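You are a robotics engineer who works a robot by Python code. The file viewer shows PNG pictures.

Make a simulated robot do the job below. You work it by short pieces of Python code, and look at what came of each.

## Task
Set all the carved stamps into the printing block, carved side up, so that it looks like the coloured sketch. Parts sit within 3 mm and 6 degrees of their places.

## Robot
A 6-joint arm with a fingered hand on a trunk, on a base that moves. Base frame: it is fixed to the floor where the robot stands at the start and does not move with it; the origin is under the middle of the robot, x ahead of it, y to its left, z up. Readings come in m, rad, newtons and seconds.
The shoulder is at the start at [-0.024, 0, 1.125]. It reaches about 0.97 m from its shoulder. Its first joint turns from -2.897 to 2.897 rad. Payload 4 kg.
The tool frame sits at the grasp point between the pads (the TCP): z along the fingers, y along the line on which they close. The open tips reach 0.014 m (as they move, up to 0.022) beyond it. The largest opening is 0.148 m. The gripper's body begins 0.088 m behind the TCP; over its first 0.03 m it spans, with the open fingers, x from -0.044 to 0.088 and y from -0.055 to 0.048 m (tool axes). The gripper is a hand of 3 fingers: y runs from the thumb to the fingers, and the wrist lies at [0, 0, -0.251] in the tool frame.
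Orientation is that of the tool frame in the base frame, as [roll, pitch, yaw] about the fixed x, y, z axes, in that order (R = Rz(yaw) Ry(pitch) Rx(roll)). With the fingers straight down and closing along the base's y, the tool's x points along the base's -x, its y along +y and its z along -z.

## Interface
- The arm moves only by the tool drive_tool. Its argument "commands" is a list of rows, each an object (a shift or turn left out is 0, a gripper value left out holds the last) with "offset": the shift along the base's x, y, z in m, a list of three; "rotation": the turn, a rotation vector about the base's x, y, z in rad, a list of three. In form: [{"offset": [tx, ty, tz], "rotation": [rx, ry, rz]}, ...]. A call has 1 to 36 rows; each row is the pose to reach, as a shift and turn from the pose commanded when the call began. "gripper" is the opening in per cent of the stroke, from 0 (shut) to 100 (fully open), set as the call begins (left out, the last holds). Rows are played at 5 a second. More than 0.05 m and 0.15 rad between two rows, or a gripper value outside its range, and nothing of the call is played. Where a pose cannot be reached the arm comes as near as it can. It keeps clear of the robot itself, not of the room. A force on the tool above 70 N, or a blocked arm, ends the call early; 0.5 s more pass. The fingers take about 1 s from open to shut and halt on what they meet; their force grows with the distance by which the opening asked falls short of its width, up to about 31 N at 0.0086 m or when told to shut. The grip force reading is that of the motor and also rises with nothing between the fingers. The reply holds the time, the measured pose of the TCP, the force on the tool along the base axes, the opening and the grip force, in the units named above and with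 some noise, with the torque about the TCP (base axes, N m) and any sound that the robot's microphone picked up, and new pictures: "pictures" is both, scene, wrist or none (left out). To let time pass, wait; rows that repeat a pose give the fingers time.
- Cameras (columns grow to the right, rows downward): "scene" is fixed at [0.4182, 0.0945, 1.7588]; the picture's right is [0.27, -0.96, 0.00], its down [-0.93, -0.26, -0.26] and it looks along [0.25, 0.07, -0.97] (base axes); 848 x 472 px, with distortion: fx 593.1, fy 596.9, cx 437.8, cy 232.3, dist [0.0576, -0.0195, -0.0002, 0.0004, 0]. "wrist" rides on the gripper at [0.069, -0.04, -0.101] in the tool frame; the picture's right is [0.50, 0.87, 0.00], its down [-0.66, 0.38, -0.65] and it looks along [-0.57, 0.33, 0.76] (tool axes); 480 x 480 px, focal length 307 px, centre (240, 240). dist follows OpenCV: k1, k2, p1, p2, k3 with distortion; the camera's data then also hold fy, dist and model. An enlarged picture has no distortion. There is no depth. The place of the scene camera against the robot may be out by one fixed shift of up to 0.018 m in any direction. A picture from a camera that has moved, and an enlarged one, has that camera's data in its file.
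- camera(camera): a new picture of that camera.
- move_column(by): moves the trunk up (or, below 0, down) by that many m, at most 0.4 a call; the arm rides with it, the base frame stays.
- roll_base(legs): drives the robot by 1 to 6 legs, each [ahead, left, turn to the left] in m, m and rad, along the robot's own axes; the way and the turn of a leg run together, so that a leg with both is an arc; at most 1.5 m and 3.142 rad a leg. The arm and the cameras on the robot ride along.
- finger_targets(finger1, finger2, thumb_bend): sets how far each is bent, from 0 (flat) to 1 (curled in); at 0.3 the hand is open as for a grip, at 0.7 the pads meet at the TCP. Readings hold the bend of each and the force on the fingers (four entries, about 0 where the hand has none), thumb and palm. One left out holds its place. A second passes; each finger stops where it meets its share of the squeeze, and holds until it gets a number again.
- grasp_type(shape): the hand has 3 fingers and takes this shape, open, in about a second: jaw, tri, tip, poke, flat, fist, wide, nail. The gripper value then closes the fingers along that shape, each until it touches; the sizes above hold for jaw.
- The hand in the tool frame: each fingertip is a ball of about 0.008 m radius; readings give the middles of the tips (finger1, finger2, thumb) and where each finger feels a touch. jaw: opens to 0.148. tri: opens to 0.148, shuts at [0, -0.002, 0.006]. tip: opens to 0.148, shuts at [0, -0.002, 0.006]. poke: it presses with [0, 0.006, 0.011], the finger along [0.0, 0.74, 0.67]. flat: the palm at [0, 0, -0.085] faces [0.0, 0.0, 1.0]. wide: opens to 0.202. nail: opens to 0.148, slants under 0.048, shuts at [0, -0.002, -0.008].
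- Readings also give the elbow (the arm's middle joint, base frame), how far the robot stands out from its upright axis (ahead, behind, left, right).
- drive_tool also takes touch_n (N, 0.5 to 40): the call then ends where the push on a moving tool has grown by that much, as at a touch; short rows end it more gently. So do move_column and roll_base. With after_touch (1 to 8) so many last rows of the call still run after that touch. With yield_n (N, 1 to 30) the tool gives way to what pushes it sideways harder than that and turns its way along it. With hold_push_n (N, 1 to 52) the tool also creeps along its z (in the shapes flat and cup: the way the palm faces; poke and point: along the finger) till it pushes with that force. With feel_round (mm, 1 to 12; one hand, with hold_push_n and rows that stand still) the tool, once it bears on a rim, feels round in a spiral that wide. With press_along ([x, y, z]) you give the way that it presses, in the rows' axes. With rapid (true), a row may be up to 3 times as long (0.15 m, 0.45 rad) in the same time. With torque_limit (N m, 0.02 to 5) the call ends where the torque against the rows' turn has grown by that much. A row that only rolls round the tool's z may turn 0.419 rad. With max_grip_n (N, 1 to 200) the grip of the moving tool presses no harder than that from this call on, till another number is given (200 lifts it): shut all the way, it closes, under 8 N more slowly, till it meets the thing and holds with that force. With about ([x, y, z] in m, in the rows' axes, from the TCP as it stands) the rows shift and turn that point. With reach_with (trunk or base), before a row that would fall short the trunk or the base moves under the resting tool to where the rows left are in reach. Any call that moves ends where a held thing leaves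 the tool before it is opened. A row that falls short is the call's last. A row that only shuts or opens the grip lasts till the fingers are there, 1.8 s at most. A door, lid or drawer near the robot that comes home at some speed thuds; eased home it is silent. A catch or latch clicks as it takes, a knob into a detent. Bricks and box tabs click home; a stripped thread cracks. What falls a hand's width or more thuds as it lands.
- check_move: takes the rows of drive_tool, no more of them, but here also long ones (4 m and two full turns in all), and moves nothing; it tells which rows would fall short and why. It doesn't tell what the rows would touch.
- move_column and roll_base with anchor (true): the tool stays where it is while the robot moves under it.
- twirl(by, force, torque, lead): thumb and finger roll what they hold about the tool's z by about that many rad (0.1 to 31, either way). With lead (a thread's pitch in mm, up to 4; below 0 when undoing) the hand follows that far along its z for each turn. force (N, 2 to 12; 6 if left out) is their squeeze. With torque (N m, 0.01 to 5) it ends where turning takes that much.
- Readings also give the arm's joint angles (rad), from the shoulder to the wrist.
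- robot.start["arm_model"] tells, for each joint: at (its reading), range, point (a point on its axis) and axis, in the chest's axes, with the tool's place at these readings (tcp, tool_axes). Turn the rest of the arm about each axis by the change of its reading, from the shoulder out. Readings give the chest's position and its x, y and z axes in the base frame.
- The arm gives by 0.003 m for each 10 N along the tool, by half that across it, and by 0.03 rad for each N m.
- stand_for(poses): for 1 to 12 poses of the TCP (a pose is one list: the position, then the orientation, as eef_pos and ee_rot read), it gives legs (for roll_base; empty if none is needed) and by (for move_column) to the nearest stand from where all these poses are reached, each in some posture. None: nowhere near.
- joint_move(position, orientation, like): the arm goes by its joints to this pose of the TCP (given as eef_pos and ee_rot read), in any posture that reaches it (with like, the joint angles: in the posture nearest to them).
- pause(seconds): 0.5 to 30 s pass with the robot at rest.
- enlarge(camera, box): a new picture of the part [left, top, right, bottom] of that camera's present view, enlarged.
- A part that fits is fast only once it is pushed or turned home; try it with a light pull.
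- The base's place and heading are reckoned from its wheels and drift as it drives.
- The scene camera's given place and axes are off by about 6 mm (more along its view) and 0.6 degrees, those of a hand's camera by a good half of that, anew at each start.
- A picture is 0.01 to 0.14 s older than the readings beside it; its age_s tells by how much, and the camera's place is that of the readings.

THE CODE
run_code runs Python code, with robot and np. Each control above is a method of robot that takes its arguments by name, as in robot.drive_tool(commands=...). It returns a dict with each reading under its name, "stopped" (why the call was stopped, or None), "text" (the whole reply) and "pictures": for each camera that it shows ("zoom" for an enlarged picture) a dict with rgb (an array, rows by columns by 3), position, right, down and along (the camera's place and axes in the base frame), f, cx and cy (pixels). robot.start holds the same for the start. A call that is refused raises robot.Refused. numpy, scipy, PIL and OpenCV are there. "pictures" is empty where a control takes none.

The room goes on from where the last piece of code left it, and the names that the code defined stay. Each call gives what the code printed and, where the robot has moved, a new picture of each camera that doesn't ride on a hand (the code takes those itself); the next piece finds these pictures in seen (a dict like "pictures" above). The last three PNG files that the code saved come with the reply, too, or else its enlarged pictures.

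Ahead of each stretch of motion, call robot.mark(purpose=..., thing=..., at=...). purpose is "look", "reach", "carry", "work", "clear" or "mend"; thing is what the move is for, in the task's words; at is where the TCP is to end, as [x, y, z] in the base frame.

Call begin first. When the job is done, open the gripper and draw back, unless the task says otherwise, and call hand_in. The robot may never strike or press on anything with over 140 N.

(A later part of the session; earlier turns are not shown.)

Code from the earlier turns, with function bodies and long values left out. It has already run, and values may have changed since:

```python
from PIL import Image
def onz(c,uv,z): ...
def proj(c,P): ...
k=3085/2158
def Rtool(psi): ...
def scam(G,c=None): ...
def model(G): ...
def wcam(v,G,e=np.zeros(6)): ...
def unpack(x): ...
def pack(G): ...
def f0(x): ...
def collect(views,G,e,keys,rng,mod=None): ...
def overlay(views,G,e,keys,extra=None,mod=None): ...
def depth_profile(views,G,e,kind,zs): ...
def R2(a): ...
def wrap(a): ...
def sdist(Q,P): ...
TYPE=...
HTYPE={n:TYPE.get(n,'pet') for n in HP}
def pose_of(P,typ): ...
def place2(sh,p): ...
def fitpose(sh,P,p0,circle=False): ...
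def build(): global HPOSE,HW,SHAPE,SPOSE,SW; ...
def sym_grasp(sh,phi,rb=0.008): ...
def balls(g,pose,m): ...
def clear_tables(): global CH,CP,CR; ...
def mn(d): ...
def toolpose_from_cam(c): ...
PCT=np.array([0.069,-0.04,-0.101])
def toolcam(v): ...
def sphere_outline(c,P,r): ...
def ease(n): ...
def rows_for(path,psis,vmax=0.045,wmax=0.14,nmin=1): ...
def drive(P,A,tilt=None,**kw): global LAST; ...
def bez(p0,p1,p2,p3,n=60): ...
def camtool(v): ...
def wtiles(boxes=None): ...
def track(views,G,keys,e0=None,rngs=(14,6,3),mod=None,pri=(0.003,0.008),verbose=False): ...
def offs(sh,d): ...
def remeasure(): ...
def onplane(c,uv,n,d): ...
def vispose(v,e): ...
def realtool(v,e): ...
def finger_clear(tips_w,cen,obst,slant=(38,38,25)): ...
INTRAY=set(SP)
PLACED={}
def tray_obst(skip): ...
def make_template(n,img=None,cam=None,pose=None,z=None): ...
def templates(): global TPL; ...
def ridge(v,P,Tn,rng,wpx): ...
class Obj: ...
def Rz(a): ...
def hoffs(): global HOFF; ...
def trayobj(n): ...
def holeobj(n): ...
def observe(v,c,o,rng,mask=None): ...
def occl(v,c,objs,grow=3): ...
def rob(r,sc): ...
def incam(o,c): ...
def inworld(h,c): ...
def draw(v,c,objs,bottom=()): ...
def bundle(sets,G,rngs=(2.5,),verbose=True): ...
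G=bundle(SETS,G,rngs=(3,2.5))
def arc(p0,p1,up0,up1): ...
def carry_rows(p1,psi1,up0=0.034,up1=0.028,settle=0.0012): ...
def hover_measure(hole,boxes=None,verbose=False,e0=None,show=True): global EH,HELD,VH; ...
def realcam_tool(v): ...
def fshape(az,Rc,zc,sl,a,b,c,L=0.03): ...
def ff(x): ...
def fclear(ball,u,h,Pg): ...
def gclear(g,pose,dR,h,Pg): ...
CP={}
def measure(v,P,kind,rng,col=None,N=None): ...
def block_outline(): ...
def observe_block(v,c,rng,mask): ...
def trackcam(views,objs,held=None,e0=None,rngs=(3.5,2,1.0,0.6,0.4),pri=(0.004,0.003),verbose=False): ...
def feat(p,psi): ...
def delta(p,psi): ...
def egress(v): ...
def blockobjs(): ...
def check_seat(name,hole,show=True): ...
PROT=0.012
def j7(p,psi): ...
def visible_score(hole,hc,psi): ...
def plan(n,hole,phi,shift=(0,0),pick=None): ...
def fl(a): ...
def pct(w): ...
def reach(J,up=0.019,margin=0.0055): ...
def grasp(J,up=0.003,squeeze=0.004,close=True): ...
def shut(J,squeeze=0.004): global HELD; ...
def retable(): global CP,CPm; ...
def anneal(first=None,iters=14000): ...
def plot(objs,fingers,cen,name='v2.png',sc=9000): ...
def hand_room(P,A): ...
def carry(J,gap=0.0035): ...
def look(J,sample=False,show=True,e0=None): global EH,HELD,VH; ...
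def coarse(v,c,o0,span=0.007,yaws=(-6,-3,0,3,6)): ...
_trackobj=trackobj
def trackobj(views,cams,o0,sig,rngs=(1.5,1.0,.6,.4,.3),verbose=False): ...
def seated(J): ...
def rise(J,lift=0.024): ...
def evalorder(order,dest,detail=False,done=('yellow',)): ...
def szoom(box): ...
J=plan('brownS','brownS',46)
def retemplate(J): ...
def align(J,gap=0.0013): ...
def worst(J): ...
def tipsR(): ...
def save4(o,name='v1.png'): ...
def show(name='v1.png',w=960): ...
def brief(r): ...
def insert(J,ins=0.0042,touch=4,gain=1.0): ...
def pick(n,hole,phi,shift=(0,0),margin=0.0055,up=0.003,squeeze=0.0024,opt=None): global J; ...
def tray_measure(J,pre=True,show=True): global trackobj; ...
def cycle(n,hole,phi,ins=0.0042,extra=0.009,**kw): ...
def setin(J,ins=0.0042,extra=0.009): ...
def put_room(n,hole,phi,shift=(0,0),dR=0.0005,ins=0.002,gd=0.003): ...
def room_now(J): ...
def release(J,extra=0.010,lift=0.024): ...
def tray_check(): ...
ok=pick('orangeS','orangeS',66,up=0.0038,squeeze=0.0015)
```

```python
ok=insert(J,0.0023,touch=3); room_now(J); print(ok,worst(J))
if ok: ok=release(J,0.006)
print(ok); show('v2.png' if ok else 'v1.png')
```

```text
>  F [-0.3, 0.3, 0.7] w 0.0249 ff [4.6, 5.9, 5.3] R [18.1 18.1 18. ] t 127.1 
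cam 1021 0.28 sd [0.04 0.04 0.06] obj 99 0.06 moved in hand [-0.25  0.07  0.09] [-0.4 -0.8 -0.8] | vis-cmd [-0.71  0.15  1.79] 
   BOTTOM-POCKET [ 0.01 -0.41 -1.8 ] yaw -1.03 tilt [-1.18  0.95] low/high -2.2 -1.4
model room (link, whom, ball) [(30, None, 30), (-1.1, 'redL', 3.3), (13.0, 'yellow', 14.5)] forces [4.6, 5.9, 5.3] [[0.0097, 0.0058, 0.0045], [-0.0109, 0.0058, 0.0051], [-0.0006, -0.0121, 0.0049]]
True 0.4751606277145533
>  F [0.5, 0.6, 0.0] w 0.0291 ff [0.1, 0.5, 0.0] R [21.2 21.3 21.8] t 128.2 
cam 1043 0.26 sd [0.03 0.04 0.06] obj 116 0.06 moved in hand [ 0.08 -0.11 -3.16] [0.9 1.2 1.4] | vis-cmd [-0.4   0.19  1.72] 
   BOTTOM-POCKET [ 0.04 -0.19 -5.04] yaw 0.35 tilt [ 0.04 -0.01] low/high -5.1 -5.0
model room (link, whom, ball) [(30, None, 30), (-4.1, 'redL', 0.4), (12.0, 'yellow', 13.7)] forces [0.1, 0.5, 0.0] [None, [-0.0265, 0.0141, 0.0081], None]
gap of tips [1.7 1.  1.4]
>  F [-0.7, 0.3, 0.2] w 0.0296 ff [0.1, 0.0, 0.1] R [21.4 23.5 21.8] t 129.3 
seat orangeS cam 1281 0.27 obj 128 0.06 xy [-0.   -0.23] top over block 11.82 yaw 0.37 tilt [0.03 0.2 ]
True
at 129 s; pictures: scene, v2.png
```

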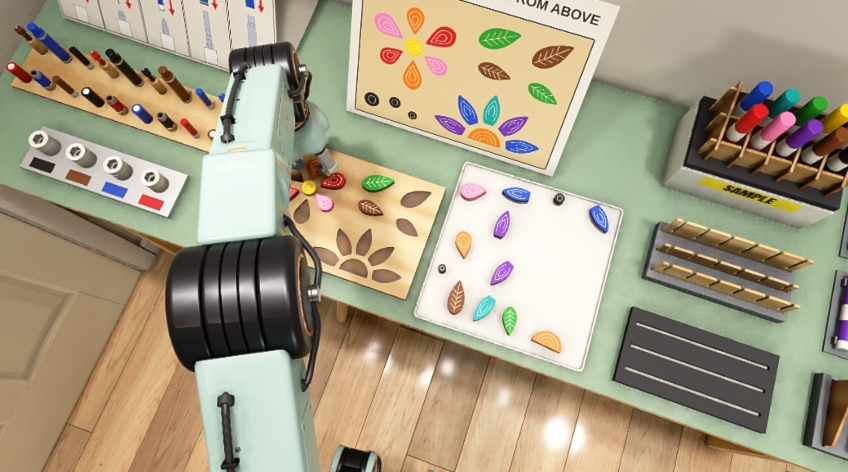

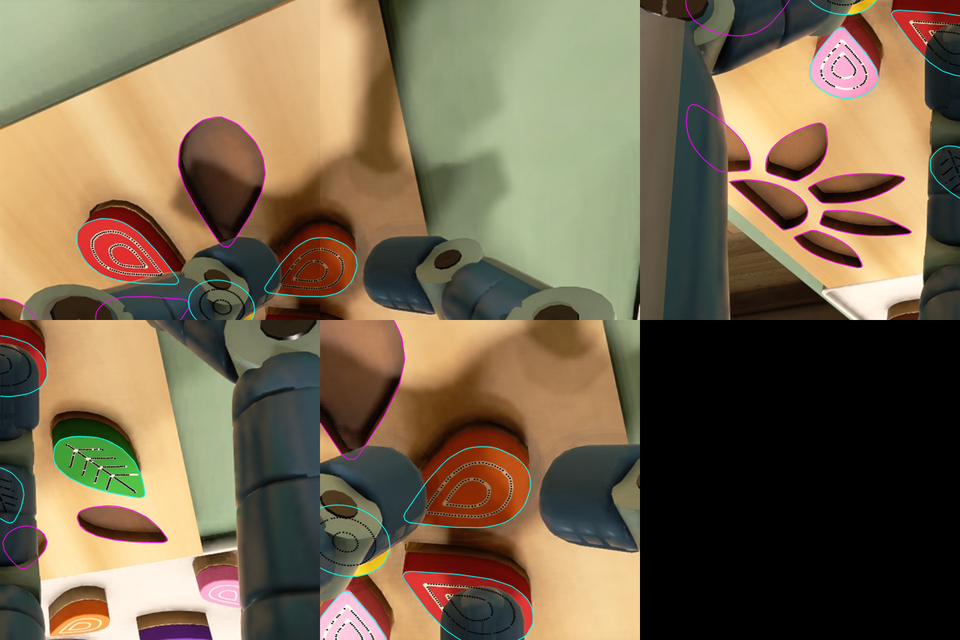

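```python
print(put_room('pinkL','pinkL',60,dR=0.002,ins=0.0025,gd=0.002))
print(cycle('pinkL','pinkL',60,ins=0.0026,extra=0.006,up=0.0038,squeeze=0.002))
```

```text
{'yellow': 19.4, 'redS': -3.8, 'orangeS': -3.6}
tray check: all in place
[(4.17, 17, -45, 45), (np.float64(4.47), 137, -45, 54)]
room in tray 29.5 (np.float64(0.037), np.float64(0.29))
>  F [0.3, 0.2, 0.4] w 0.0343 ff [0.1, 0.1, 0.0] R [24.4 25.1 25.1] t 131.7 
tray cam 1024 0.14 obj 126 0.17 stamp vs model [-0.18 -0.13 -0.11] yaw 0.34 tilt [0.04 0.15] | vis-cmd [-1.6   2.94  0.93] pred [0.17 2.49 1.18] yaw-cmd 0.26
lines refined 101 of 139 rms 0.023
descent [  1.61  -0.54 -14.95] turn 0.00
>  F [-0.5, -0.3, 0.9] w 0.0343 ff [0.0, 0.0, 0.0] R [24.4 25.1 25.1] t 132.8 
>  F [-1.2, -0.6, 0.3] w 0.0288 ff [8.4, 8.5, 8.1] R [19.  19.8 19.3] t 133.8 
touch [[0.0113, 0.0082, 0.0052], [-0.0118, 0.0074, 0.0058], [0.0013, -0.0132, 0.0057]]
tray cam 633 0.16 obj 87 0.09 stamp vs model [ 0.97 -1.82  0.74] yaw 0.14 tilt [ 0.3  -0.19] | vis-cmd [-0.53  1.83  1.51] pred [-0.26  2.6   1.1 ] yaw-cmd 0.37
grasp middle in tool [-1.15  1.81  3.63]
rows 14 room (np.float64(0.038), np.float64(0.029))
>  F [-0.3, -0.1, 0.3] w 0.0289 ff [6.8, 6.5, 5.9] R [19.  21.1 19.3] t 136.8 
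cam 605 0.21 sd [0.06 0.04 0.07] obj 115 0.09 moved in hand [ 0.37 -0.13  0.29] [ 0.2  0.2 -1. ] | vis-cmd [ 0.71 -0.41  1.72] 
   BOTTOM-POCKET [-0.55  0.01  4.03] yaw -1.30 tilt [ 0.43 -0.64] low/high 3.9 4.2
worst 0.97
>  F [-2.4, 0.5, -0.2] w 0.0279 ff [5.6, 6.2, 4.6] R [20.9 21.7 19.3] t 138.5 
cam 594 0.2 sd [0.06 0.04 0.07] obj 119 0.11 moved in hand [-0.33 -0.33 -0.16] [0.3 0.3 0.4] | vis-cmd [ 1.61 -0.21  1.33] 
   BOTTOM-POCKET [ 0.55  0.17 -3.15] yaw 0.12 tilt [ 0.76 -0.91] low/high -3.4 -2.8
>  F [-0.5, -0.2, 0.3] w 0.0336 ff [0.0, 0.1, 0.1] R [23.8 23.1 22.8] t 139.3 
cam 592 0.21 sd [0.06 0.04 0.08] obj 121 0.09 moved in hand [-0.61 -0.01 -1.22] [-0.4 -0.6  0.2] | vis-cmd [ 2.18 -0.17  1.09] 
   BOTTOM-POCKET [ 0.71  0.08 -4.62] yaw 0.29 tilt [ 0.11 -0.52] low/high -4.8 -4.5
model room (link, whom, ball) [(-3.1, 'orangeS', 1.4), (-1.0, 'redS', 3.3), (30, None, 30)] forces [0.0, 0.1, 0.1] None
gap of tips [ 1.2 -0.1  1.8]
>  F [0.2, -0.7, -0.5] w 0.0332 ff [0.0, 0.0, 0.0] R [25.1 24.3 24.4] t 140.6 
seat pinkL cam 829 0.2 obj 131 0.11 xy [ 0.59 -0.  ] top over block 12.12 yaw 0.01 tilt [-0.12 -0.45]
True
at 141 s; pictures: scene, v2.png
```

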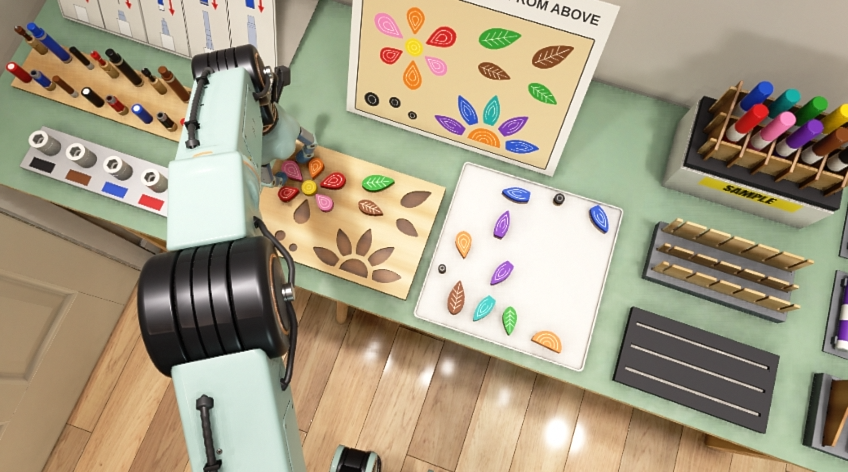

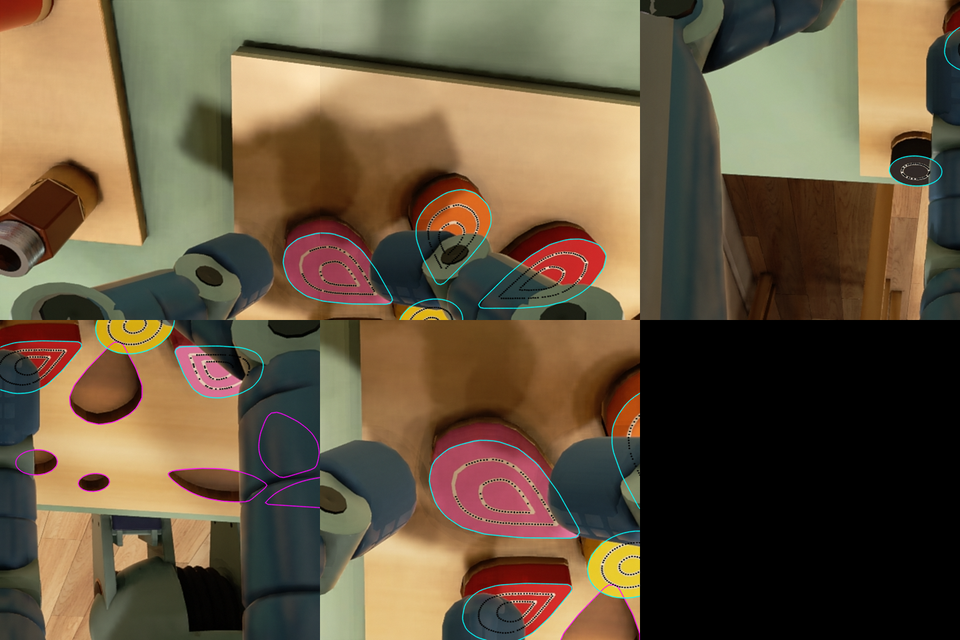

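```python
print(put_room('orangeL','orangeL',61,dR=0.002,ins=0.0025,gd=0.002))
print(cycle('orangeL','orangeL',61,ins=0.0026,extra=0.0065,up=0.0036,squeeze=0.002))
```

```text
{'yellow': 18.2, 'redS': -3.9, 'pinkS': -4.4}
tray check: all in place
[(np.float64(4.06), -71, 164, 165), (np.float64(4.18), 49, 164, 125), (np.float64(6.84), 169, -196, 264)]
room in tray 16.3 (np.float64(0.111), np.float64(0.354))
>  F [0.3, 0.4, -0.1] w 0.0331 ff [0.0, 0.0, 0.0] R [25.1 24.3 24.4] t 143.0 
tray cam 1051 0.29 obj 125 0.07 stamp vs model [-0.05 -0.08  0.25] yaw -0.01 tilt [-0.01 -0.16] | vis-cmd [0.24 0.27 1.82] pred [1.35 0.72 1.65] yaw-cmd 0.03
lines refined 129 of 140 rms 0.026
descent [  0.92   0.48 -15.58] turn 0.01
>  F [0.5, -0.2, -0.1] w 0.0331 ff [0.1, 0.0, 0.0] R [25.1 24.3 24.4] t 144.3 
>  F [-0.5, 0.2, 0.5] w 0.028 ff [4.0, 4.1, 3.2] R [20.5 20.1 20.4] t 145.4 
touch [[0.012, 0.0084, 0.0046], [-0.0123, 0.0068, 0.0056], [0.0006, -0.013, 0.0046]]
tray cam 658 0.31 obj 116 0.07 stamp vs model [0.25 1.12 0.9 ] yaw -2.60 tilt [0.17 0.39] | vis-cmd [1.16 1.18 0.87] pred [1.19 0.66 1.68] yaw-cmd 0.06
grasp middle in tool [-1.1   1.62  1.77]
rows 31 room (np.float64(0.113), np.float64(0.113))
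>  F [0.3, -0.7, -1.4] w 0.0274 ff [4.6, 4.1, 2.4] R [20.5 20.  20.4] t 152.2 
cam 1000 0.33 sd [0.03 0.03 0.05] obj 146 0.06 moved in hand [ 0.56  0.44 -0.35] [ 0.1  1.  -0.8] | vis-cmd [-0.16 -0.37  1.62] 
   BOTTOM-POCKET [0.82 0.19 3.17] yaw -1.00 tilt [ 0.44 -0.58] low/high 3.0 3.4
worst 0.85
>  F [1.4, -0.5, 0.2] w 0.0271 ff [4.2, 4.0, 1.9] R [21.7 20.6 20.4] t 153.9 
cam 928 0.32 sd [0.03 0.03 0.05] obj 157 0.08 moved in hand [ 0.13 -0.01  0.11] [-0.4 -0.7 -0.4] | vis-cmd [-0.78 -0.23  1.17] 
   BOTTOM-POCKET [-0.18  0.23 -2.94] yaw -0.28 tilt [-0.25 -0.17] low/high -3.0 -2.8
>  F [-0.9, 0.9, 0.7] w 0.0336 ff [0.0, 0.8, 0.0] R [24.9 23.  23. ] t 154.7 
cam 975 0.34 sd [0.03 0.03 0.05] obj 167 0.09 moved in hand [ 0.5  -0.05 -2.32] [ 0.1  0.3 -0.5] | vis-cmd [-1.01  0.    1.44] 
   BOTTOM-POCKET [-0.    0.43 -4.99] yaw -0.75 tilt [ 0.05 -0.25] low/high -5.0 -4.9
model room (link, whom, ball) [(-4.2, 'redS', 1.2), (-2.5, 'pinkS', 1.9), (30, None, 30)] forces [0.0, 0.8, 0.0] [None, [-0.0291, 0.0171, 0.0056], None]
gap of tips [1.8 0.1 2.4]
>  F [-0.2, -0.4, 0.3] w 0.0356 ff [0.0, 0.1, 0.0] R [25.4 25.2 24.5] t 155.9 
seat orangeL cam 1199 0.33 obj 159 0.09 xy [-0.01  0.35] top over block 11.96 yaw -0.70 tilt [-0.05 -0.19]
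True
at 156 s; pictures: scene, v2.png
```

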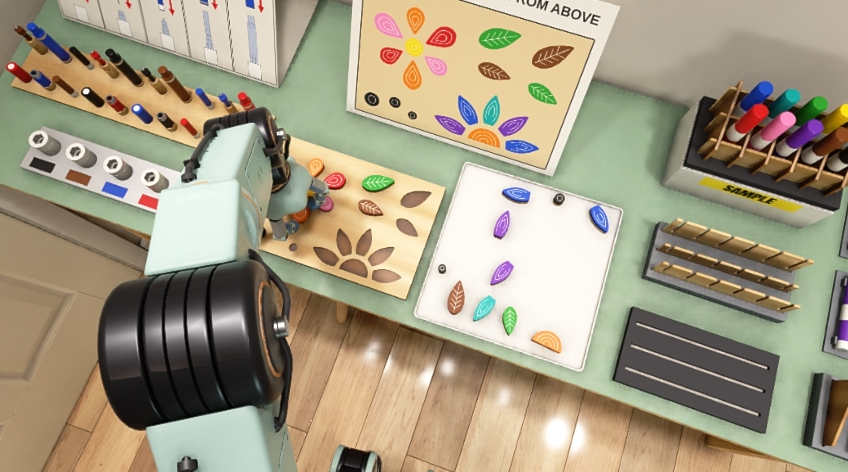

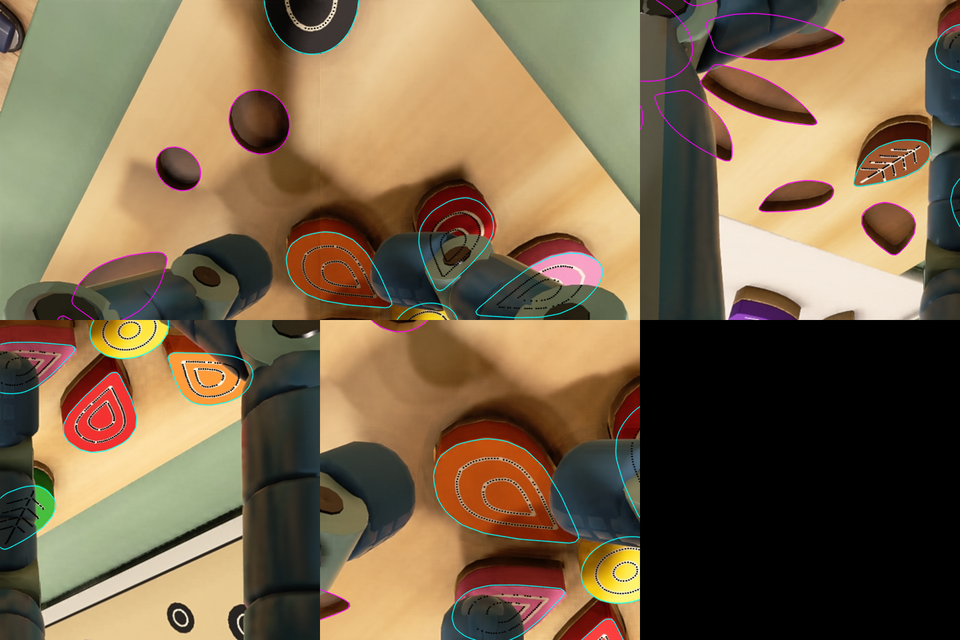

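```python
def block_check(update=True):
    Vs=[szoom(b) for b in ([255,150,396,229],[335,165,476,244],[240,200,381,279],[300,215,441,294])]; out=[]
    for h,o0 in list(PLACED.items()):
        cs=[scam(G,v) for v in Vs]; j=int(np.argmin([np.max(abs(proj(c,o0.t)[0]-[424,237])/[424,237]) for c in cs]))
        o1=o0.moved(np.zeros(6)); o1.R=Rz(o0.yaw()); o1.t[2]=G['zb']+PROT
        try: o,oi=_trackobj([Vs[j]],[cs[j]],o1,[.003,.003,1e-6,1e-5,1e-5,.1],rngs=(1.2,.7,.4))
        except ValueError: out.append('%s hidden'%h); continue
        if oi['n']<0.6*len(o0.rp)+15: out.append('%s few(%d)'%(h,oi['n'])); continue
        out.append('%s %s %.1f'%(h,((o.t[:2]-HPOSE[h][:2])*1e3).round(1),0 if HTYPE[h][0]=='c' else np.degrees(wrap(o.yaw()-HPOSE[h][2]))))
        if update: PLACED[h]=o
    print('block:','; '.join(out))
_reach=reach
def reach(J,**kw):
    _reach(J,**kw); block_check()
retable()
for n in ('brownL','greenS','teal'): print('pick %-8s'%n,[round(mn(CP[n,i])) for i in range(9,16)])
print(cycle('brownL','brownL',63,ins=0.0038,up=0.0034))
```

```text
pick brownL   [-1, 0, 1, 2, 4, 6, 9]
pick greenS   [3, 4, 6, 7, 9, 8, 5]
pick teal     [1, 0, -1, -2, -3, -3, -4]
tray check: all in place
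[(2.4, 97, -57, 144), (np.float64(3.3), 217, -57, 144)]
room in tray 3.2 (np.float64(0.208), np.float64(0.379))
>  F [1.0, -0.6, -0.4] w 0.0381 ff [0.0, 0.0, 0.0] R [25.4 26.7 25.7] t 158.8 
tray cam 872 0.1 obj 181 0.1 stamp vs model [ 0.05 -0.03  0.  ] yaw 0.01 tilt [ 0.01 -0.22] | vis-cmd [-0.39  1.77  0.66] pred [-0.35  1.77  2.05] yaw-cmd 0.13
block: yellow [-0.3 -0.3] 0.0; redS [0.6 0.1] -0.6; brownS [ 0.1 -0.4] -1.1; pinkS [ 0.4 -0.3] -0.1; redL [-0.  -0.5] 1.2; blackL [-0.2 -0.1] 0.0; greenL [ 0.2 -0.4] 0.3; orangeS [ 0.1 -0.1] 0.4; pinkL [0.5 0. ] 0.6; orangeL [0.1 0.4] -0.7
lines refined 135 of 162 rms 0.019
descent [  0.1   -0.04 -14.2 ] turn -0.12
>  F [0.1, -0.4, -0.2] w 0.0381 ff [0.0, 0.0, 0.0] R [25.4 26.7 25.7] t 159.9 
>  F [0.4, -0.2, 1.1] w 0.0326 ff [8.7, 7.9, 8.1] R [21.2 20.1 22. ] t 161.0 
touch [[0.0128, 0.0093, 0.0051], [-0.0131, 0.0083, 0.005], [0.0016, -0.0162, 0.005]]
tray cam 538 0.09 obj 160 0.12 stamp vs model [-0.94  1.54 -0.13] yaw -1.03 tilt [0.1 0.6] | vis-cmd [-1.04  3.18  1.31] pred [-0.36  1.78  1.61] yaw-cmd 0.27
grasp middle in tool [-0.65  0.87  4.16]
rows 14 room (np.float64(0.094), np.float64(0.186))
>  F [0.5, 0.1, 0.0] w 0.0326 ff [9.2, 8.5, 7.3] R [21.2 20.3 20.9] t 164.0 
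cam 376 0.16 sd [0.04 0.04 0.1 ] obj 120 0.08 moved in hand [ 0.22 -0.01 -0.09] [-0.1  1.4 -0.8] | vis-cmd [0.07 1.66 2.23] 
   BOTTOM-POCKET [ 0.28 -0.21  4.35] yaw -0.78 tilt [1.87 0.36] low/high 3.9 4.9
worst 0.42
>  F [0.1, 0.3, -0.2] w 0.0326 ff [10.0, 9.3, 7.0] R [21.2 21.3 20.9] t 165.4 
cam 374 0.14 sd [0.04 0.03 0.09] obj 127 0.06 moved in hand [0.27 0.03 0.21] [0.2 0.4 0.2] | vis-cmd [-0.69  1.23  2.22] 
   BOTTOM-POCKET [-0.53 -0.15 -3.61] yaw 0.02 tilt [2.24 0.15] low/high -4.3 -2.9
>  F [-0.6, 0.5, 0.5] w 0.0391 ff [0.0, 0.0, 0.0] R [27.7 26.8 27. ] t 166.7 
cam 390 0.15 sd [0.04 0.03 0.09] obj 131 0.07 moved in hand [-0.02  0.01 -1.13] [ 0.1 -1.9  0.4] | vis-cmd [-0.58  1.25  2.18] 
   BOTTOM-POCKET [ 0.13 -0.08 -4.78] yaw 0.43 tilt [0.31 0.02] low/high -4.9 -4.7
model room (link, whom, ball) [(30, None, 30), (30, None, 30), (9.3, 'brownS', 15.1)] forces [0.0, 0.0, 0.0] None
gap of tips [3.1 3.7 3.4]
>  F [0.1, -0.4, 0.7] w 0.0411 ff [0.0, 0.0, 0.1] R [27.7 28.4 28.1] t 167.8 
seat brownL cam 465 0.13 obj 150 0.07 xy [ 0.23 -0.02] top over block 12.27 yaw 0.47 tilt [ 0.06 -0.08]
True
at 168 s; pictures: scene, v2.png
```

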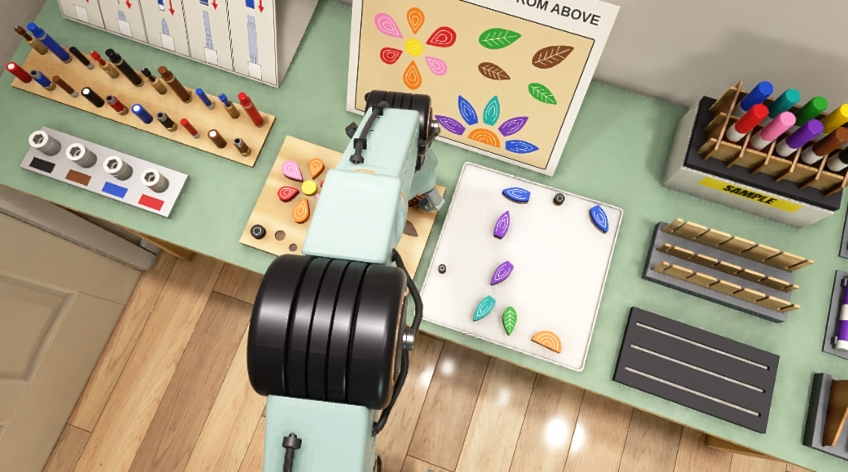

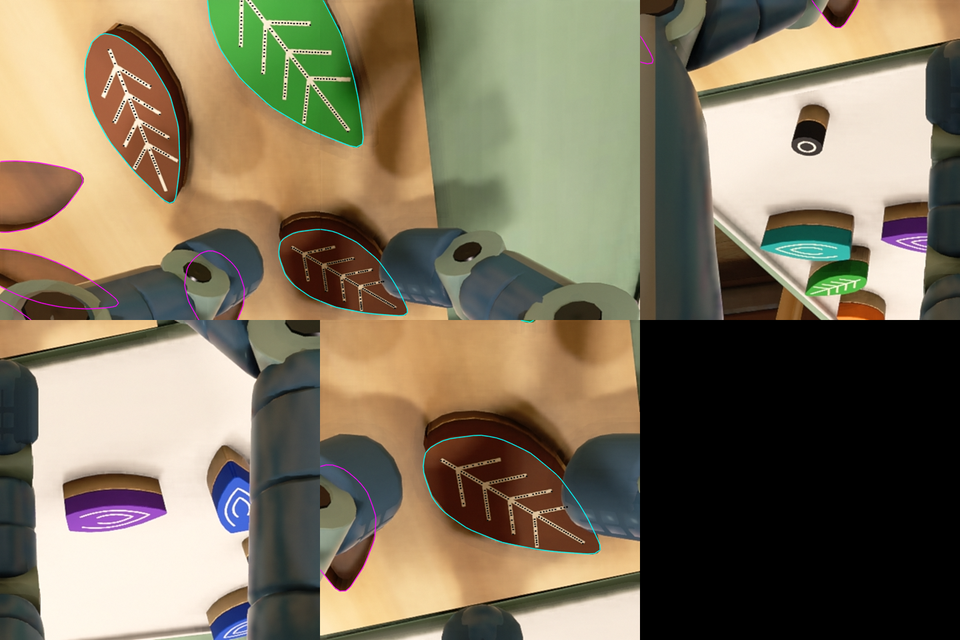

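```python
print(put_room('greenS','greenS',60,dR=0.004,ins=0.004))
print(cycle('greenS','greenS',60,ins=0.0038,up=0.0028))
```

```text
{'brownL': 12.5}
tray check: all in place
[(2.4, 42, 55, 215), (np.float64(3.28), -78, 55, 143), (np.float64(3.86), 162, 55, 90)]
room in tray 7.4 (np.float64(0.181), np.float64(0.423))
>  F [-0.4, -0.2, 0.4] w 0.0313 ff [0.0, 0.0, 0.0] R [23.5 23.7 23.9] t 170.3 
tray cam 275 0.11 obj 114 0.11 stamp vs model [0.16 0.29 0.53] yaw -0.02 tilt [-0.01 -0.06] | vis-cmd [0.89 3.65 0.97] pred [0.53 3.05 1.82] yaw-cmd 0.11
block: yellow [-0.3 -0.3] 0.0; redS [0.6 0.1] -0.6; brownS [ 0.1 -0.4] -1.1; pinkS [ 0.4 -0.3] -0.1; redL [-0.  -0.5] 1.3; blackL [-0.2 -0.1] 0.0; greenL [ 0.2 -0.4] 0.3; orangeS [ 0.1 -0.1] 0.4; pinkL [0.5 0. ] 0.6; orangeL [0.1 0.4] -0.7; brownL [ 0.2 -0.2] 0.5
lines refined 112 of 129 rms 0.029
descent [ -0.31  -0.7  -15.35] turn -0.15
>  F [0.8, 0.2, -0.6] w 0.0313 ff [0.0, 0.1, 0.0] R [23.5 23.7 23.9] t 171.4 
>  F [0.5, 0.0, -0.2] w 0.0261 ff [6.1, 7.4, 7.1] R [16.6 17.7 19. ] t 172.7 
touch [[0.0095, 0.0051, 0.0034], [-0.012, 0.0049, 0.0045], [-0.0027, -0.0135, 0.0052]]
tray cam 170 0.16 obj 102 0.07 stamp vs model [-2.82  0.1   0.66] yaw -0.51 tilt [-2.37 -0.42] | vis-cmd [0.79 3.76 0.29] pred [0.64 3.22 1.56] yaw-cmd 0.29
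grasp middle in tool [-3.04 -0.67  1.17]
rows 14 room (np.float64(0.14), np.float64(0.228))
>  F [1.2, -0.2, 0.7] w 0.025 ff [1.8, 4.3, 4.2] R [16.7 17.6 19. ] t 176.0 
cam 600 0.13 sd [0.04 0.03 0.05] obj 135 0.1 moved in hand [-0.07 -0.16 -0.45] [-0.1  0.6 -2. ] | vis-cmd [-1.19  0.9   1.6 ] 
   BOTTOM-POCKET [-0.47 -0.52  3.42] yaw -2.40 tilt [-0.14 -1.71] low/high 2.8 4.0
worst 1.27
>  F [0.2, 0.7, 0.1] w 0.025 ff [1.2, 2.7, 2.4] R [18.2 18.8 19. ] t 177.7 
cam 540 0.14 sd [0.03 0.03 0.04] obj 143 0.11 moved in hand [-0.03 -0.1  -0.14] [-0.   0.1  0. ] | vis-cmd [-1.24  1.    1.63] 
   BOTTOM-POCKET [-0.06  0.2  -3.91] yaw -0.20 tilt [ 0.08 -1.69] low/high -4.5 -3.4
>  F [0.9, -0.4, -0.6] w 0.0353 ff [0.0, 0.0, 0.0] R [25.3 25.  26.2] t 178.9 
cam 508 0.14 sd [0.03 0.03 0.04] obj 163 0.16 moved in hand [-0.32  0.19 -0.75] [-1.2 -0.1  1. ] | vis-cmd [-1.26  1.    1.64] 
   BOTTOM-POCKET [-0.39  0.03 -4.66] yaw 0.82 tilt [ 0.03 -0.49] low/high -4.8 -4.5
model room (link, whom, ball) [(-1.8, 'brownS', 2.9), (8.4, 'brownL', 10.8), (30, None, 30)] forces [0.0, 0.0, 0.0] None
gap of tips [7.2 4.4 3.5]
>  F [-0.8, -0.8, -0.5] w 0.0359 ff [0.0, 0.1, 0.0] R [25.3 25.  26.2] t 180.2 
seat greenS cam 776 0.12 obj 150 0.1 xy [-0.31 -0.27] top over block 12.13 yaw 0.67 tilt [ 0.19 -0.25]
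True
at 180 s; pictures: scene, v2.png
```

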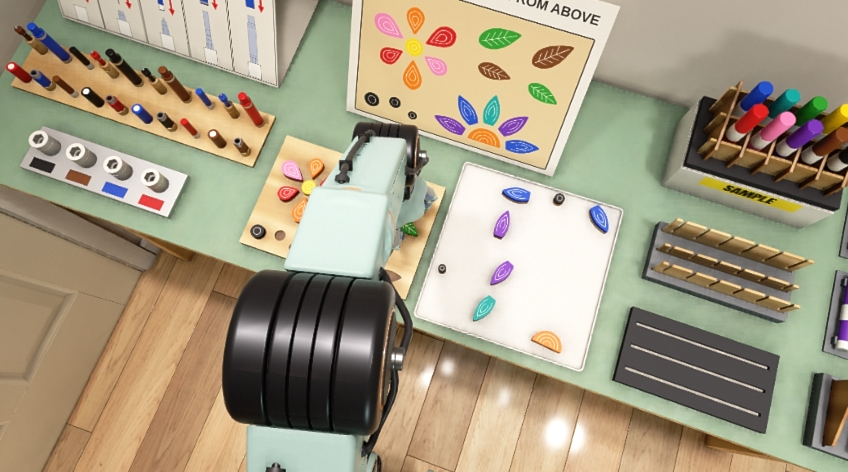

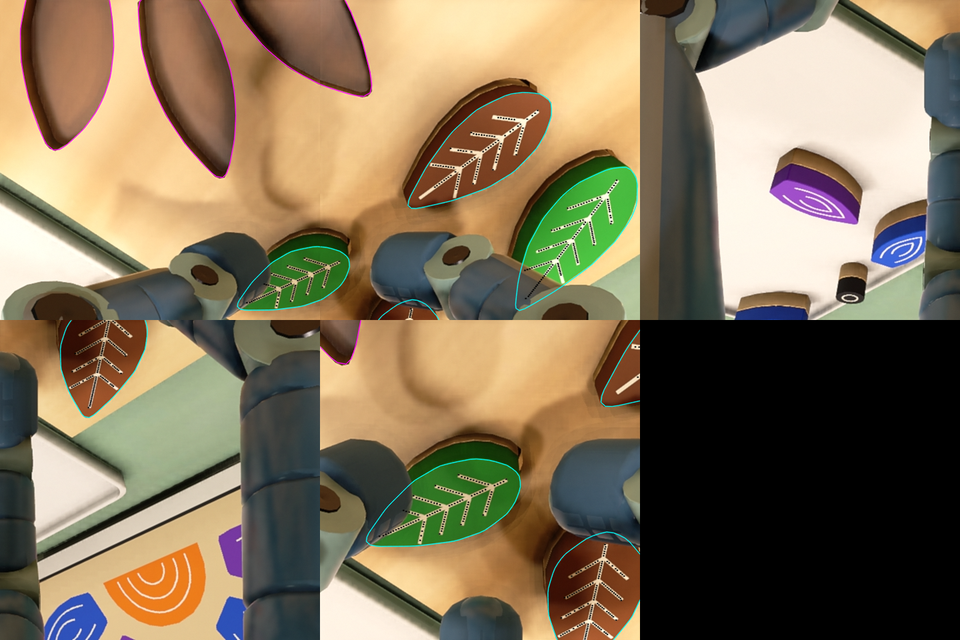

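```python
def put_room(n,hole,phi,shift=(0,0),dR=0.0005,ins=0.002,gd=0.003):
    g=sym_grasp(SHAPE[TYPE[n]],np.radians(phi)); g['c']=g['c']+np.array(shift)
    return {h:round(gclear(g,HPOSE[hole],dR,0.005-ins-gd,o.W(o.out)[:,:2].repeat(2,0)),1) for h,o in PLACED.items() if np.linalg.norm(o.t[:2]-HPOSE[hole][:2])<0.075}
print(put_room('teal','P3',60,dR=0.004,ins=0.004))
print(cycle('teal','P3',60,shift=(-0.0008,0),margin=0.006,ins=0.0038,up=0.003,squeeze=0.0028))
```

```text
{'brownS': 30.9, 'greenS': 28.4}
tray check: all in place
[(np.float64(3.96), 124, -158, 148), (np.float64(5.19), 4, 202, 188)]
room in tray 3.0 (np.float64(0.179), np.float64(0.424))
>  F [0.5, -0.4, 0.2] w 0.0323 ff [0.0, 0.0, 0.0] R [24.2 24.9 24.3] t 182.1 
tray cam 467 0.12 obj 83 0.37 stamp vs model [ 0.13  0.05 -0.2 ] yaw -0.04 tilt [0.02 1.19] | vis-cmd [-1.47  2.27  0.53] pred [-0.72  1.64  1.38] yaw-cmd -0.07
block: yellow [-0.3 -0.3] 0.0; redS [0.6 0.1] -0.6; brownS [ 0.1 -0.4] -1.1; pinkS [ 0.4 -0.3] -0.1; redL [-0.  -0.5] 1.3; blackL [-0.2 -0.1] 0.0; greenL [ 0.2 -0.4] 0.3; orangeS [ 0.1 -0.1] 0.4; pinkL [0.5 0. ] 0.6; orangeL [0.1 0.4] -0.7; brownL [ 0.2 -0.2] 0.5; greenS [-0.2 -0.4] 0.6
lines refined 38 of 127 rms 0.047
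descent [  0.89  -0.6  -15.28] turn 0.03
>  F [-0.7, -0.8, 0.6] w 0.0323 ff [0.1, 0.0, 0.0] R [24.2 24.9 24.3] t 183.3 
>  F [0.2, 0.3, -0.2] w 0.0259 ff [6.6, 6.1, 6.4] R [18.6 18.1 18.5] t 184.4 
touch [[0.0133, 0.0054, 0.0051], [-0.0104, 0.0064, 0.0057], [0.0019, -0.0142, 0.0055]]
tray cam 311 0.1 obj 66 0.23 stamp vs model [ 1.    0.31 -0.19] yaw -0.85 tilt [-3.74 -1.29] | vis-cmd [-0.76  2.81  1.33] pred [-0.85  1.74  1.24] yaw-cmd -0.10
grasp middle in tool [-1.36  1.08  3.47]
False
at 184 s; pictures: scene, v1.png
```

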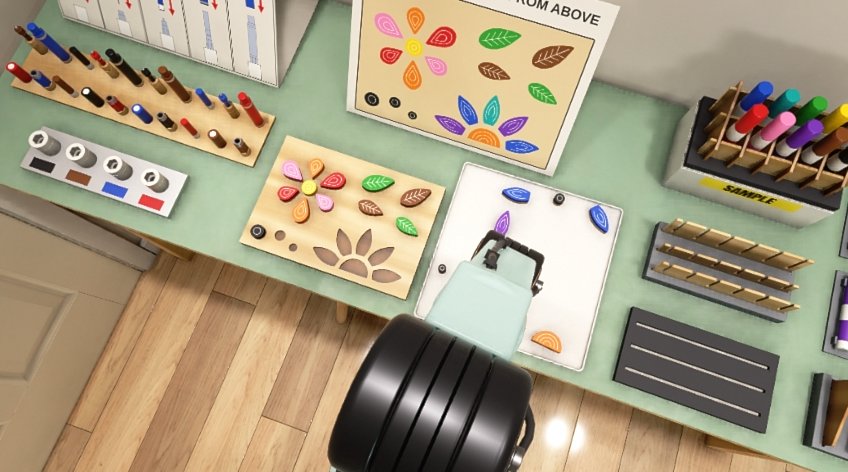

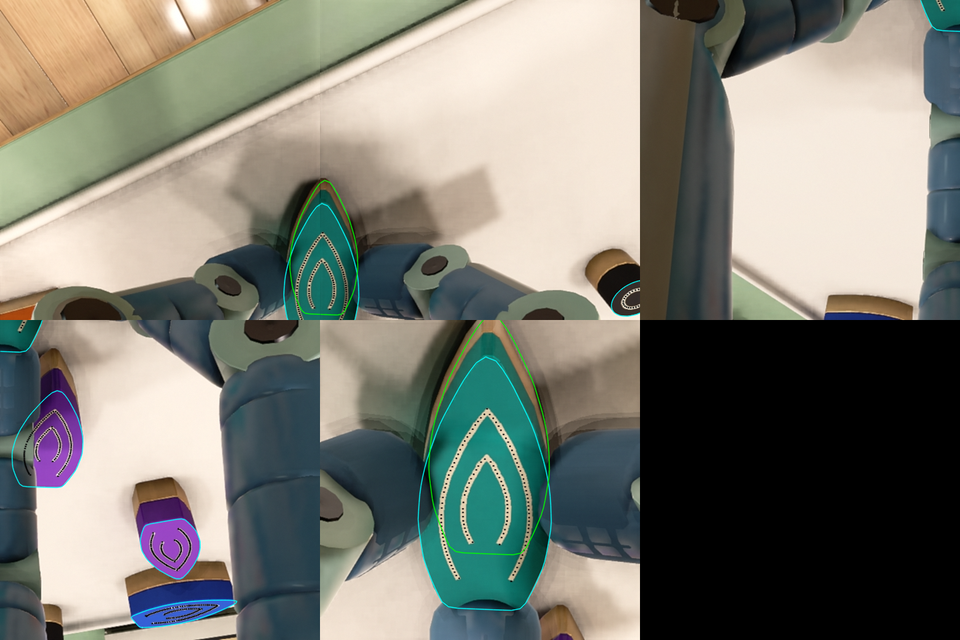

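```python
_ridge=ridge
def ridge(v,P,Tn,rng,wpx): return _ridge(v,P,Tn,rng,wpx*1.45)
o,p,Rt,c,inf=tray_measure(J,pre=False); HELD=incam(o,c); J['o'],J['p'],J['Rt']=o,p,Rt
v=J['V'][4]; Image.fromarray(draw(v,wcam(v,G,J['e']),[o],[o])).resize((720,720),Image.LANCZOS).save('v1.png')
```

```text
tray cam 312 0.09 obj 122 0.14 stamp vs model [0.4  0.67 0.88] yaw -0.75 tilt [-0.77  0.34] | vis-cmd [-0.75  2.8   1.32] pred [-0.85  1.74  1.24] yaw-cmd -0.10
at 184 s; pictures: v1.png
```

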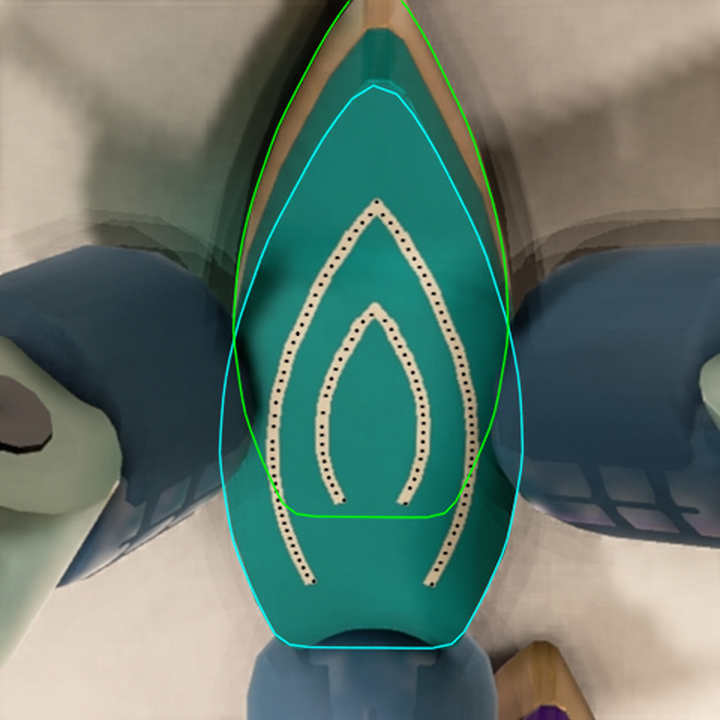

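```python
carry(J); ok=setin(J,0.0038,0.009); print(ok); show('v2.png' if ok else 'v1.png')
```

```text
rows 30 room (np.float64(0.181), np.float64(0.209))
>  F [0.2, -0.3, 0.0] w 0.0266 ff [7.6, 6.1, 7.7] R [18.2 17.3 18.5] t 190.7 
cam 587 0.27 sd [0.02 0.03 0.05] obj 122 0.12 moved in hand [ 0.36  0.2  -0.06] [-0.4 -0.1  0.6] | vis-cmd [2.6  0.26 2.16] 
   BOTTOM-POCKET [ 1.01 -0.12  3.86] yaw 0.61 tilt [0.73 0.49] low/high 3.5 4.2
worst 1.03
>  F [0.5, 0.4, 0.4] w 0.0258 ff [5.9, 4.0, 6.1] R [19.1 17.3 18.5] t 192.4 
cam 576 0.26 sd [0.02 0.02 0.05] obj 117 0.1 moved in hand [ 0.07 -0.03 -0.36] [0.  0.1 0.2] | vis-cmd [2.51 0.5  2.05] 
   BOTTOM-POCKET [ 0.05  0.43 -4.27] yaw 0.35 tilt [0.86 0.46] low/high -4.6 -3.9
>  F [-1.0, 0.1, -0.9] w 0.0339 ff [0.0, 0.0, 0.0] R [25.6 25.  25.1] t 193.7 
cam 611 0.26 sd [0.02 0.02 0.05] obj 130 0.13 moved in hand [ 0.05 -0.26 -1.06] [ 0.1 -0.4 -0.5] | vis-cmd [2.52 0.5  2.19] 
   BOTTOM-POCKET [ 0.24  0.22 -5.2 ] yaw -0.12 tilt [0.44 0.29] low/high -5.4 -5.0
model room (link, whom, ball) [(30, None, 30), (30, None, 30), (30, None, 30)] forces [0.0, 0.0, 0.0] None
gap of tips [3.9 5.5 3.3]
>  F [0.0, -0.2, 0.7] w 0.0339 ff [0.0, 0.0, 0.0] R [25.6 25.2 25.1] t 194.9 
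seat teal cam 766 0.21 obj 136 0.1 xy [0.54 0.34] top over block 11.95 yaw -0.10 tilt [0.17 0.3 ]
True
at 195 s; pictures: scene, v2.png
```

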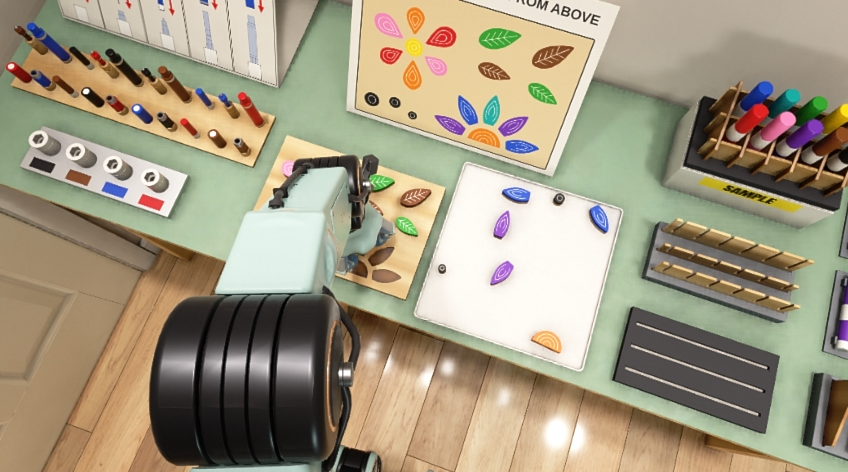

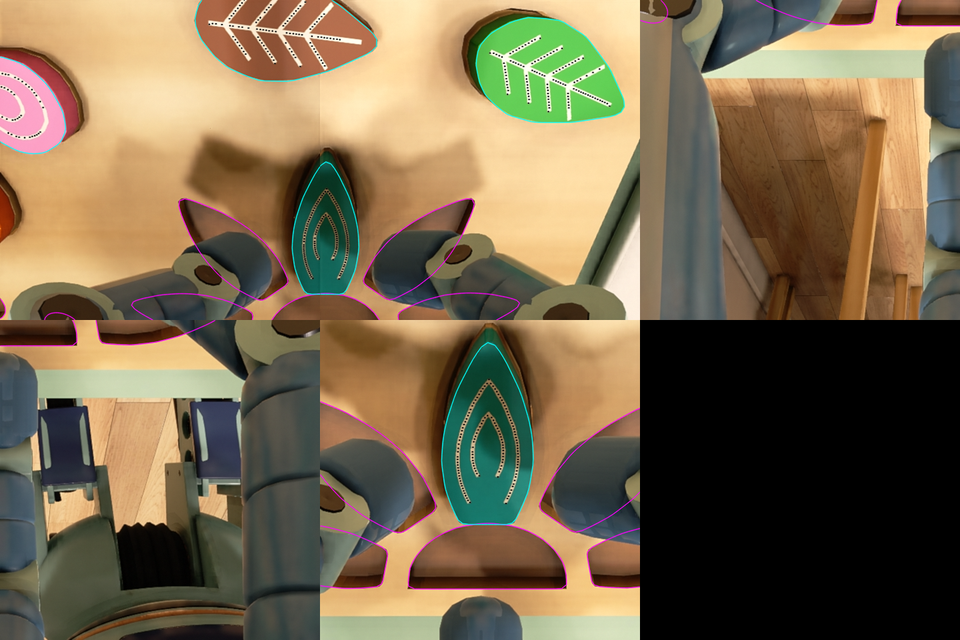

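```python
print(put_room('purple2','P1',60,dR=0.004,ins=0.004))
print(cycle('purple2','P1',60,shift=(-0.0008,0),margin=0.006,ins=0.0038,up=0.003,squeeze=0.0028))
```

```text
{'P3': 20.3}
tray check: all in place
[(np.float64(4.15), 121, -79, 107)]
room in tray 30.0 (np.float64(0.125), np.float64(0.412))
>  F [-0.1, -0.1, -0.6] w 0.0316 ff [0.0, 0.1, 0.1] R [24.3 24.2 24. ] t 200.5 
tray cam 432 0.13 obj 160 0.19 stamp vs model [ 0.1  -0.   -0.12] yaw -0.19 tilt [-0.01  0.  ] | vis-cmd [-1.27  2.23  1.61] pred [-1.4   1.94  1.16] yaw-cmd -0.13
block: yellow [-0.3 -0.3] 0.0; redS [0.6 0.1] -0.6; brownS [ 0.1 -0.4] -1.1; pinkS [ 0.4 -0.3] -0.1; redL [-0.  -0.5] 1.3; blackL [-0.2 -0.1] 0.0; greenL [ 0.2 -0.4] 0.3; orangeS [ 0.1 -0.1] 0.4; pinkL [0.5 0. ] 0.6; orangeL [0.1 0.4] -0.7; brownL [ 0.2 -0.2] 0.5; greenS [-0.2 -0.4] 0.6; P3 few(60)
lines refined 107 of 128 rms 0.026
descent [ -0.09  -0.29 -16.45] turn -0.05
>  F [0.3, 0.0, 0.4] w 0.0316 ff [0.1, 0.0, 0.0] R [24.3 24.2 24. ] t 201.7 
>  F [-0.8, 0.2, 0.4] w 0.0264 ff [5.7, 4.7, 5.5] R [18.1 18.8 18.6] t 203.0 
touch [[0.0117, 0.0054, 0.0057], [-0.0112, 0.0056, 0.0052], [0.0017, -0.014, 0.0049]]
tray cam 227 0.11 obj 108 0.12 stamp vs model [0.04 0.27 1.07] yaw -1.42 tilt [-0.72  0.34] | vis-cmd [-1.16  2.65  1.89] pred [-1.39  1.96  1.2 ] yaw-cmd -0.12
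grasp middle in tool [-1.18  0.86  2.09]
rows 17 room (np.float64(0.127), np.float64(0.177))
>  F [-0.1, 0.9, -1.0] w 0.0265 ff [8.8, 6.3, 8.8] R [18.1 18.5 18.6] t 206.6 
cam 496 0.21 sd [0.05 0.04 0.08] obj 114 0.09 moved in hand [-0.28  0.32 -0.09] [-0.4  0.   0.5] | vis-cmd [0.58 1.65 2.35] 
   BOTTOM-POCKET [-0.82  0.94  4.13] yaw 0.94 tilt [0.51 0.76] low/high 3.7 4.5
worst 1.55
>  F [-1.6, 0.2, -0.9] w 0.0265 ff [9.4, 6.1, 9.5] R [17.8 18.5 18.6] t 208.1 
cam 457 0.21 sd [0.04 0.04 0.08] obj 115 0.09 moved in hand [-0.07  0.14 -0.07] [-0.2  0.1  0.4] | vis-cmd [0.89 1.36 1.87] 
   BOTTOM-POCKET [ 0.4  -0.12 -4.37] yaw 0.02 tilt [0.5  1.22] low/high -5.0 -3.9
>  F [-0.2, -0.6, 0.1] w 0.0346 ff [0.0, 0.0, 0.0] R [26.6 25.4 24.8] t 209.4 
cam 456 0.22 sd [0.04 0.04 0.08] obj 122 0.08 moved in hand [-0.19  0.17 -0.28] [ 1.  -0.3 -0.3] | vis-cmd [0.78 1.33 1.49] 
   BOTTOM-POCKET [ 0.2   0.33 -5.04] yaw -0.30 tilt [0.17 0.24] low/high -5.2 -4.9
model room (link, whom, ball) [(30, None, 30), (30, None, 30), (30, None, 30)] forces [0.0, 0.0, 0.0] None
gap of tips [5.8 5.4 2.1]
>  F [0.4, -0.3, -0.9] w 0.0354 ff [0.1, 0.1, 0.1] R [26.6 24.7 26.6] t 210.6 
seat purple2 cam 689 0.2 obj 115 0.04 xy [0.22 0.45] top over block 11.96 yaw -0.35 tilt [-0.01  0.16]
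True
at 211 s; pictures: scene, v2.png
```

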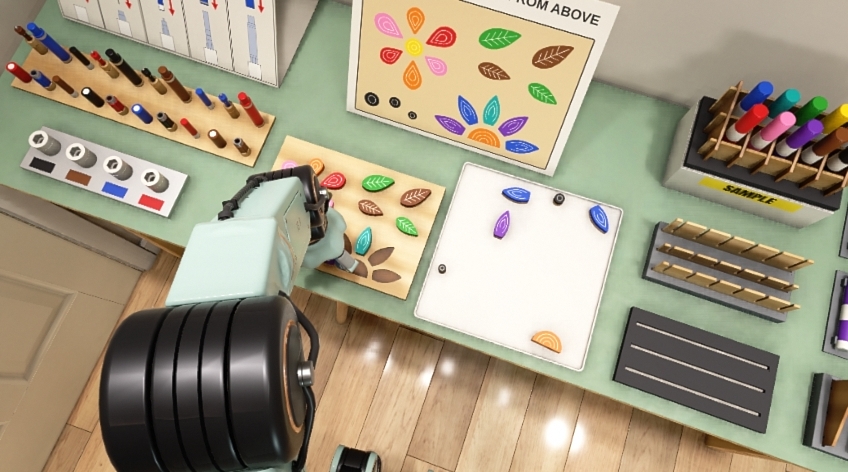

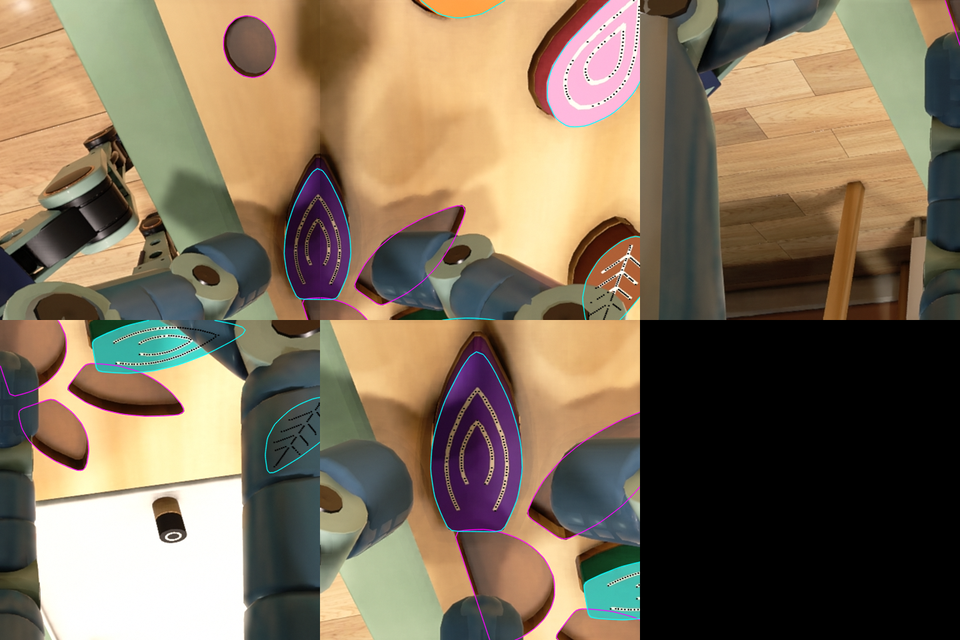

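```python
cs_=scam(G)
print('box foot',onz(cs_,np.array([(1830,775)])*k,0.805).round(3),'rack',onz(cs_,np.array([(1820,925),(1748,1160)])*k,0.82).round(3))
for z in (0.88,0.92,0.96): print(z,onz(cs_,np.array([(1910,698),(1995,408),(2120,372),(1985,635)])*k,z)[:,:2].round(3).tolist())
print(put_room('blue2','P5',60,dR=0.004,ins=0.004))
Jx=plan('blue2','P5',60,(-0.0008,0))
for ps in (-51,69,189):
    Rw=Rtool(np.radians(ps)); print(ps,(np.r_[Jx['c0'],0.827]+Rw@PCT).round(3),hand_room([np.r_[Jx['c0'],0.827]],[np.radians(ps)]))
```

```text
box foot [[ 0.86  -0.171  0.805]] rack [[ 0.791 -0.174  0.82 ]
 [ 0.691 -0.164  0.82 ]]
0.88 [[0.864, -0.173], [0.992, -0.185], [1.021, -0.229], [0.897, -0.196]]
0.92 [[0.844, -0.161], [0.967, -0.172], [0.994, -0.215], [0.876, -0.183]]
0.96 [[0.824, -0.149], [0.941, -0.159], [0.967, -0.2], [0.854, -0.17]]
{'P3': 20.7}
[(np.float64(2.85), -51, 62, 277), (3.6, 69, 62, 66), (np.float64(5.08), 189, 62, 61)]
-51 [ 0.852 -0.103  0.928] (9, np.float64(0.535))
69 [0.764 0.004 0.928] (np.float64(0.088), np.float64(0.482))
189 [ 0.715 -0.125  0.928] (9, np.float64(0.535))
at 211 s; pictures: none, as the robot has not moved
```

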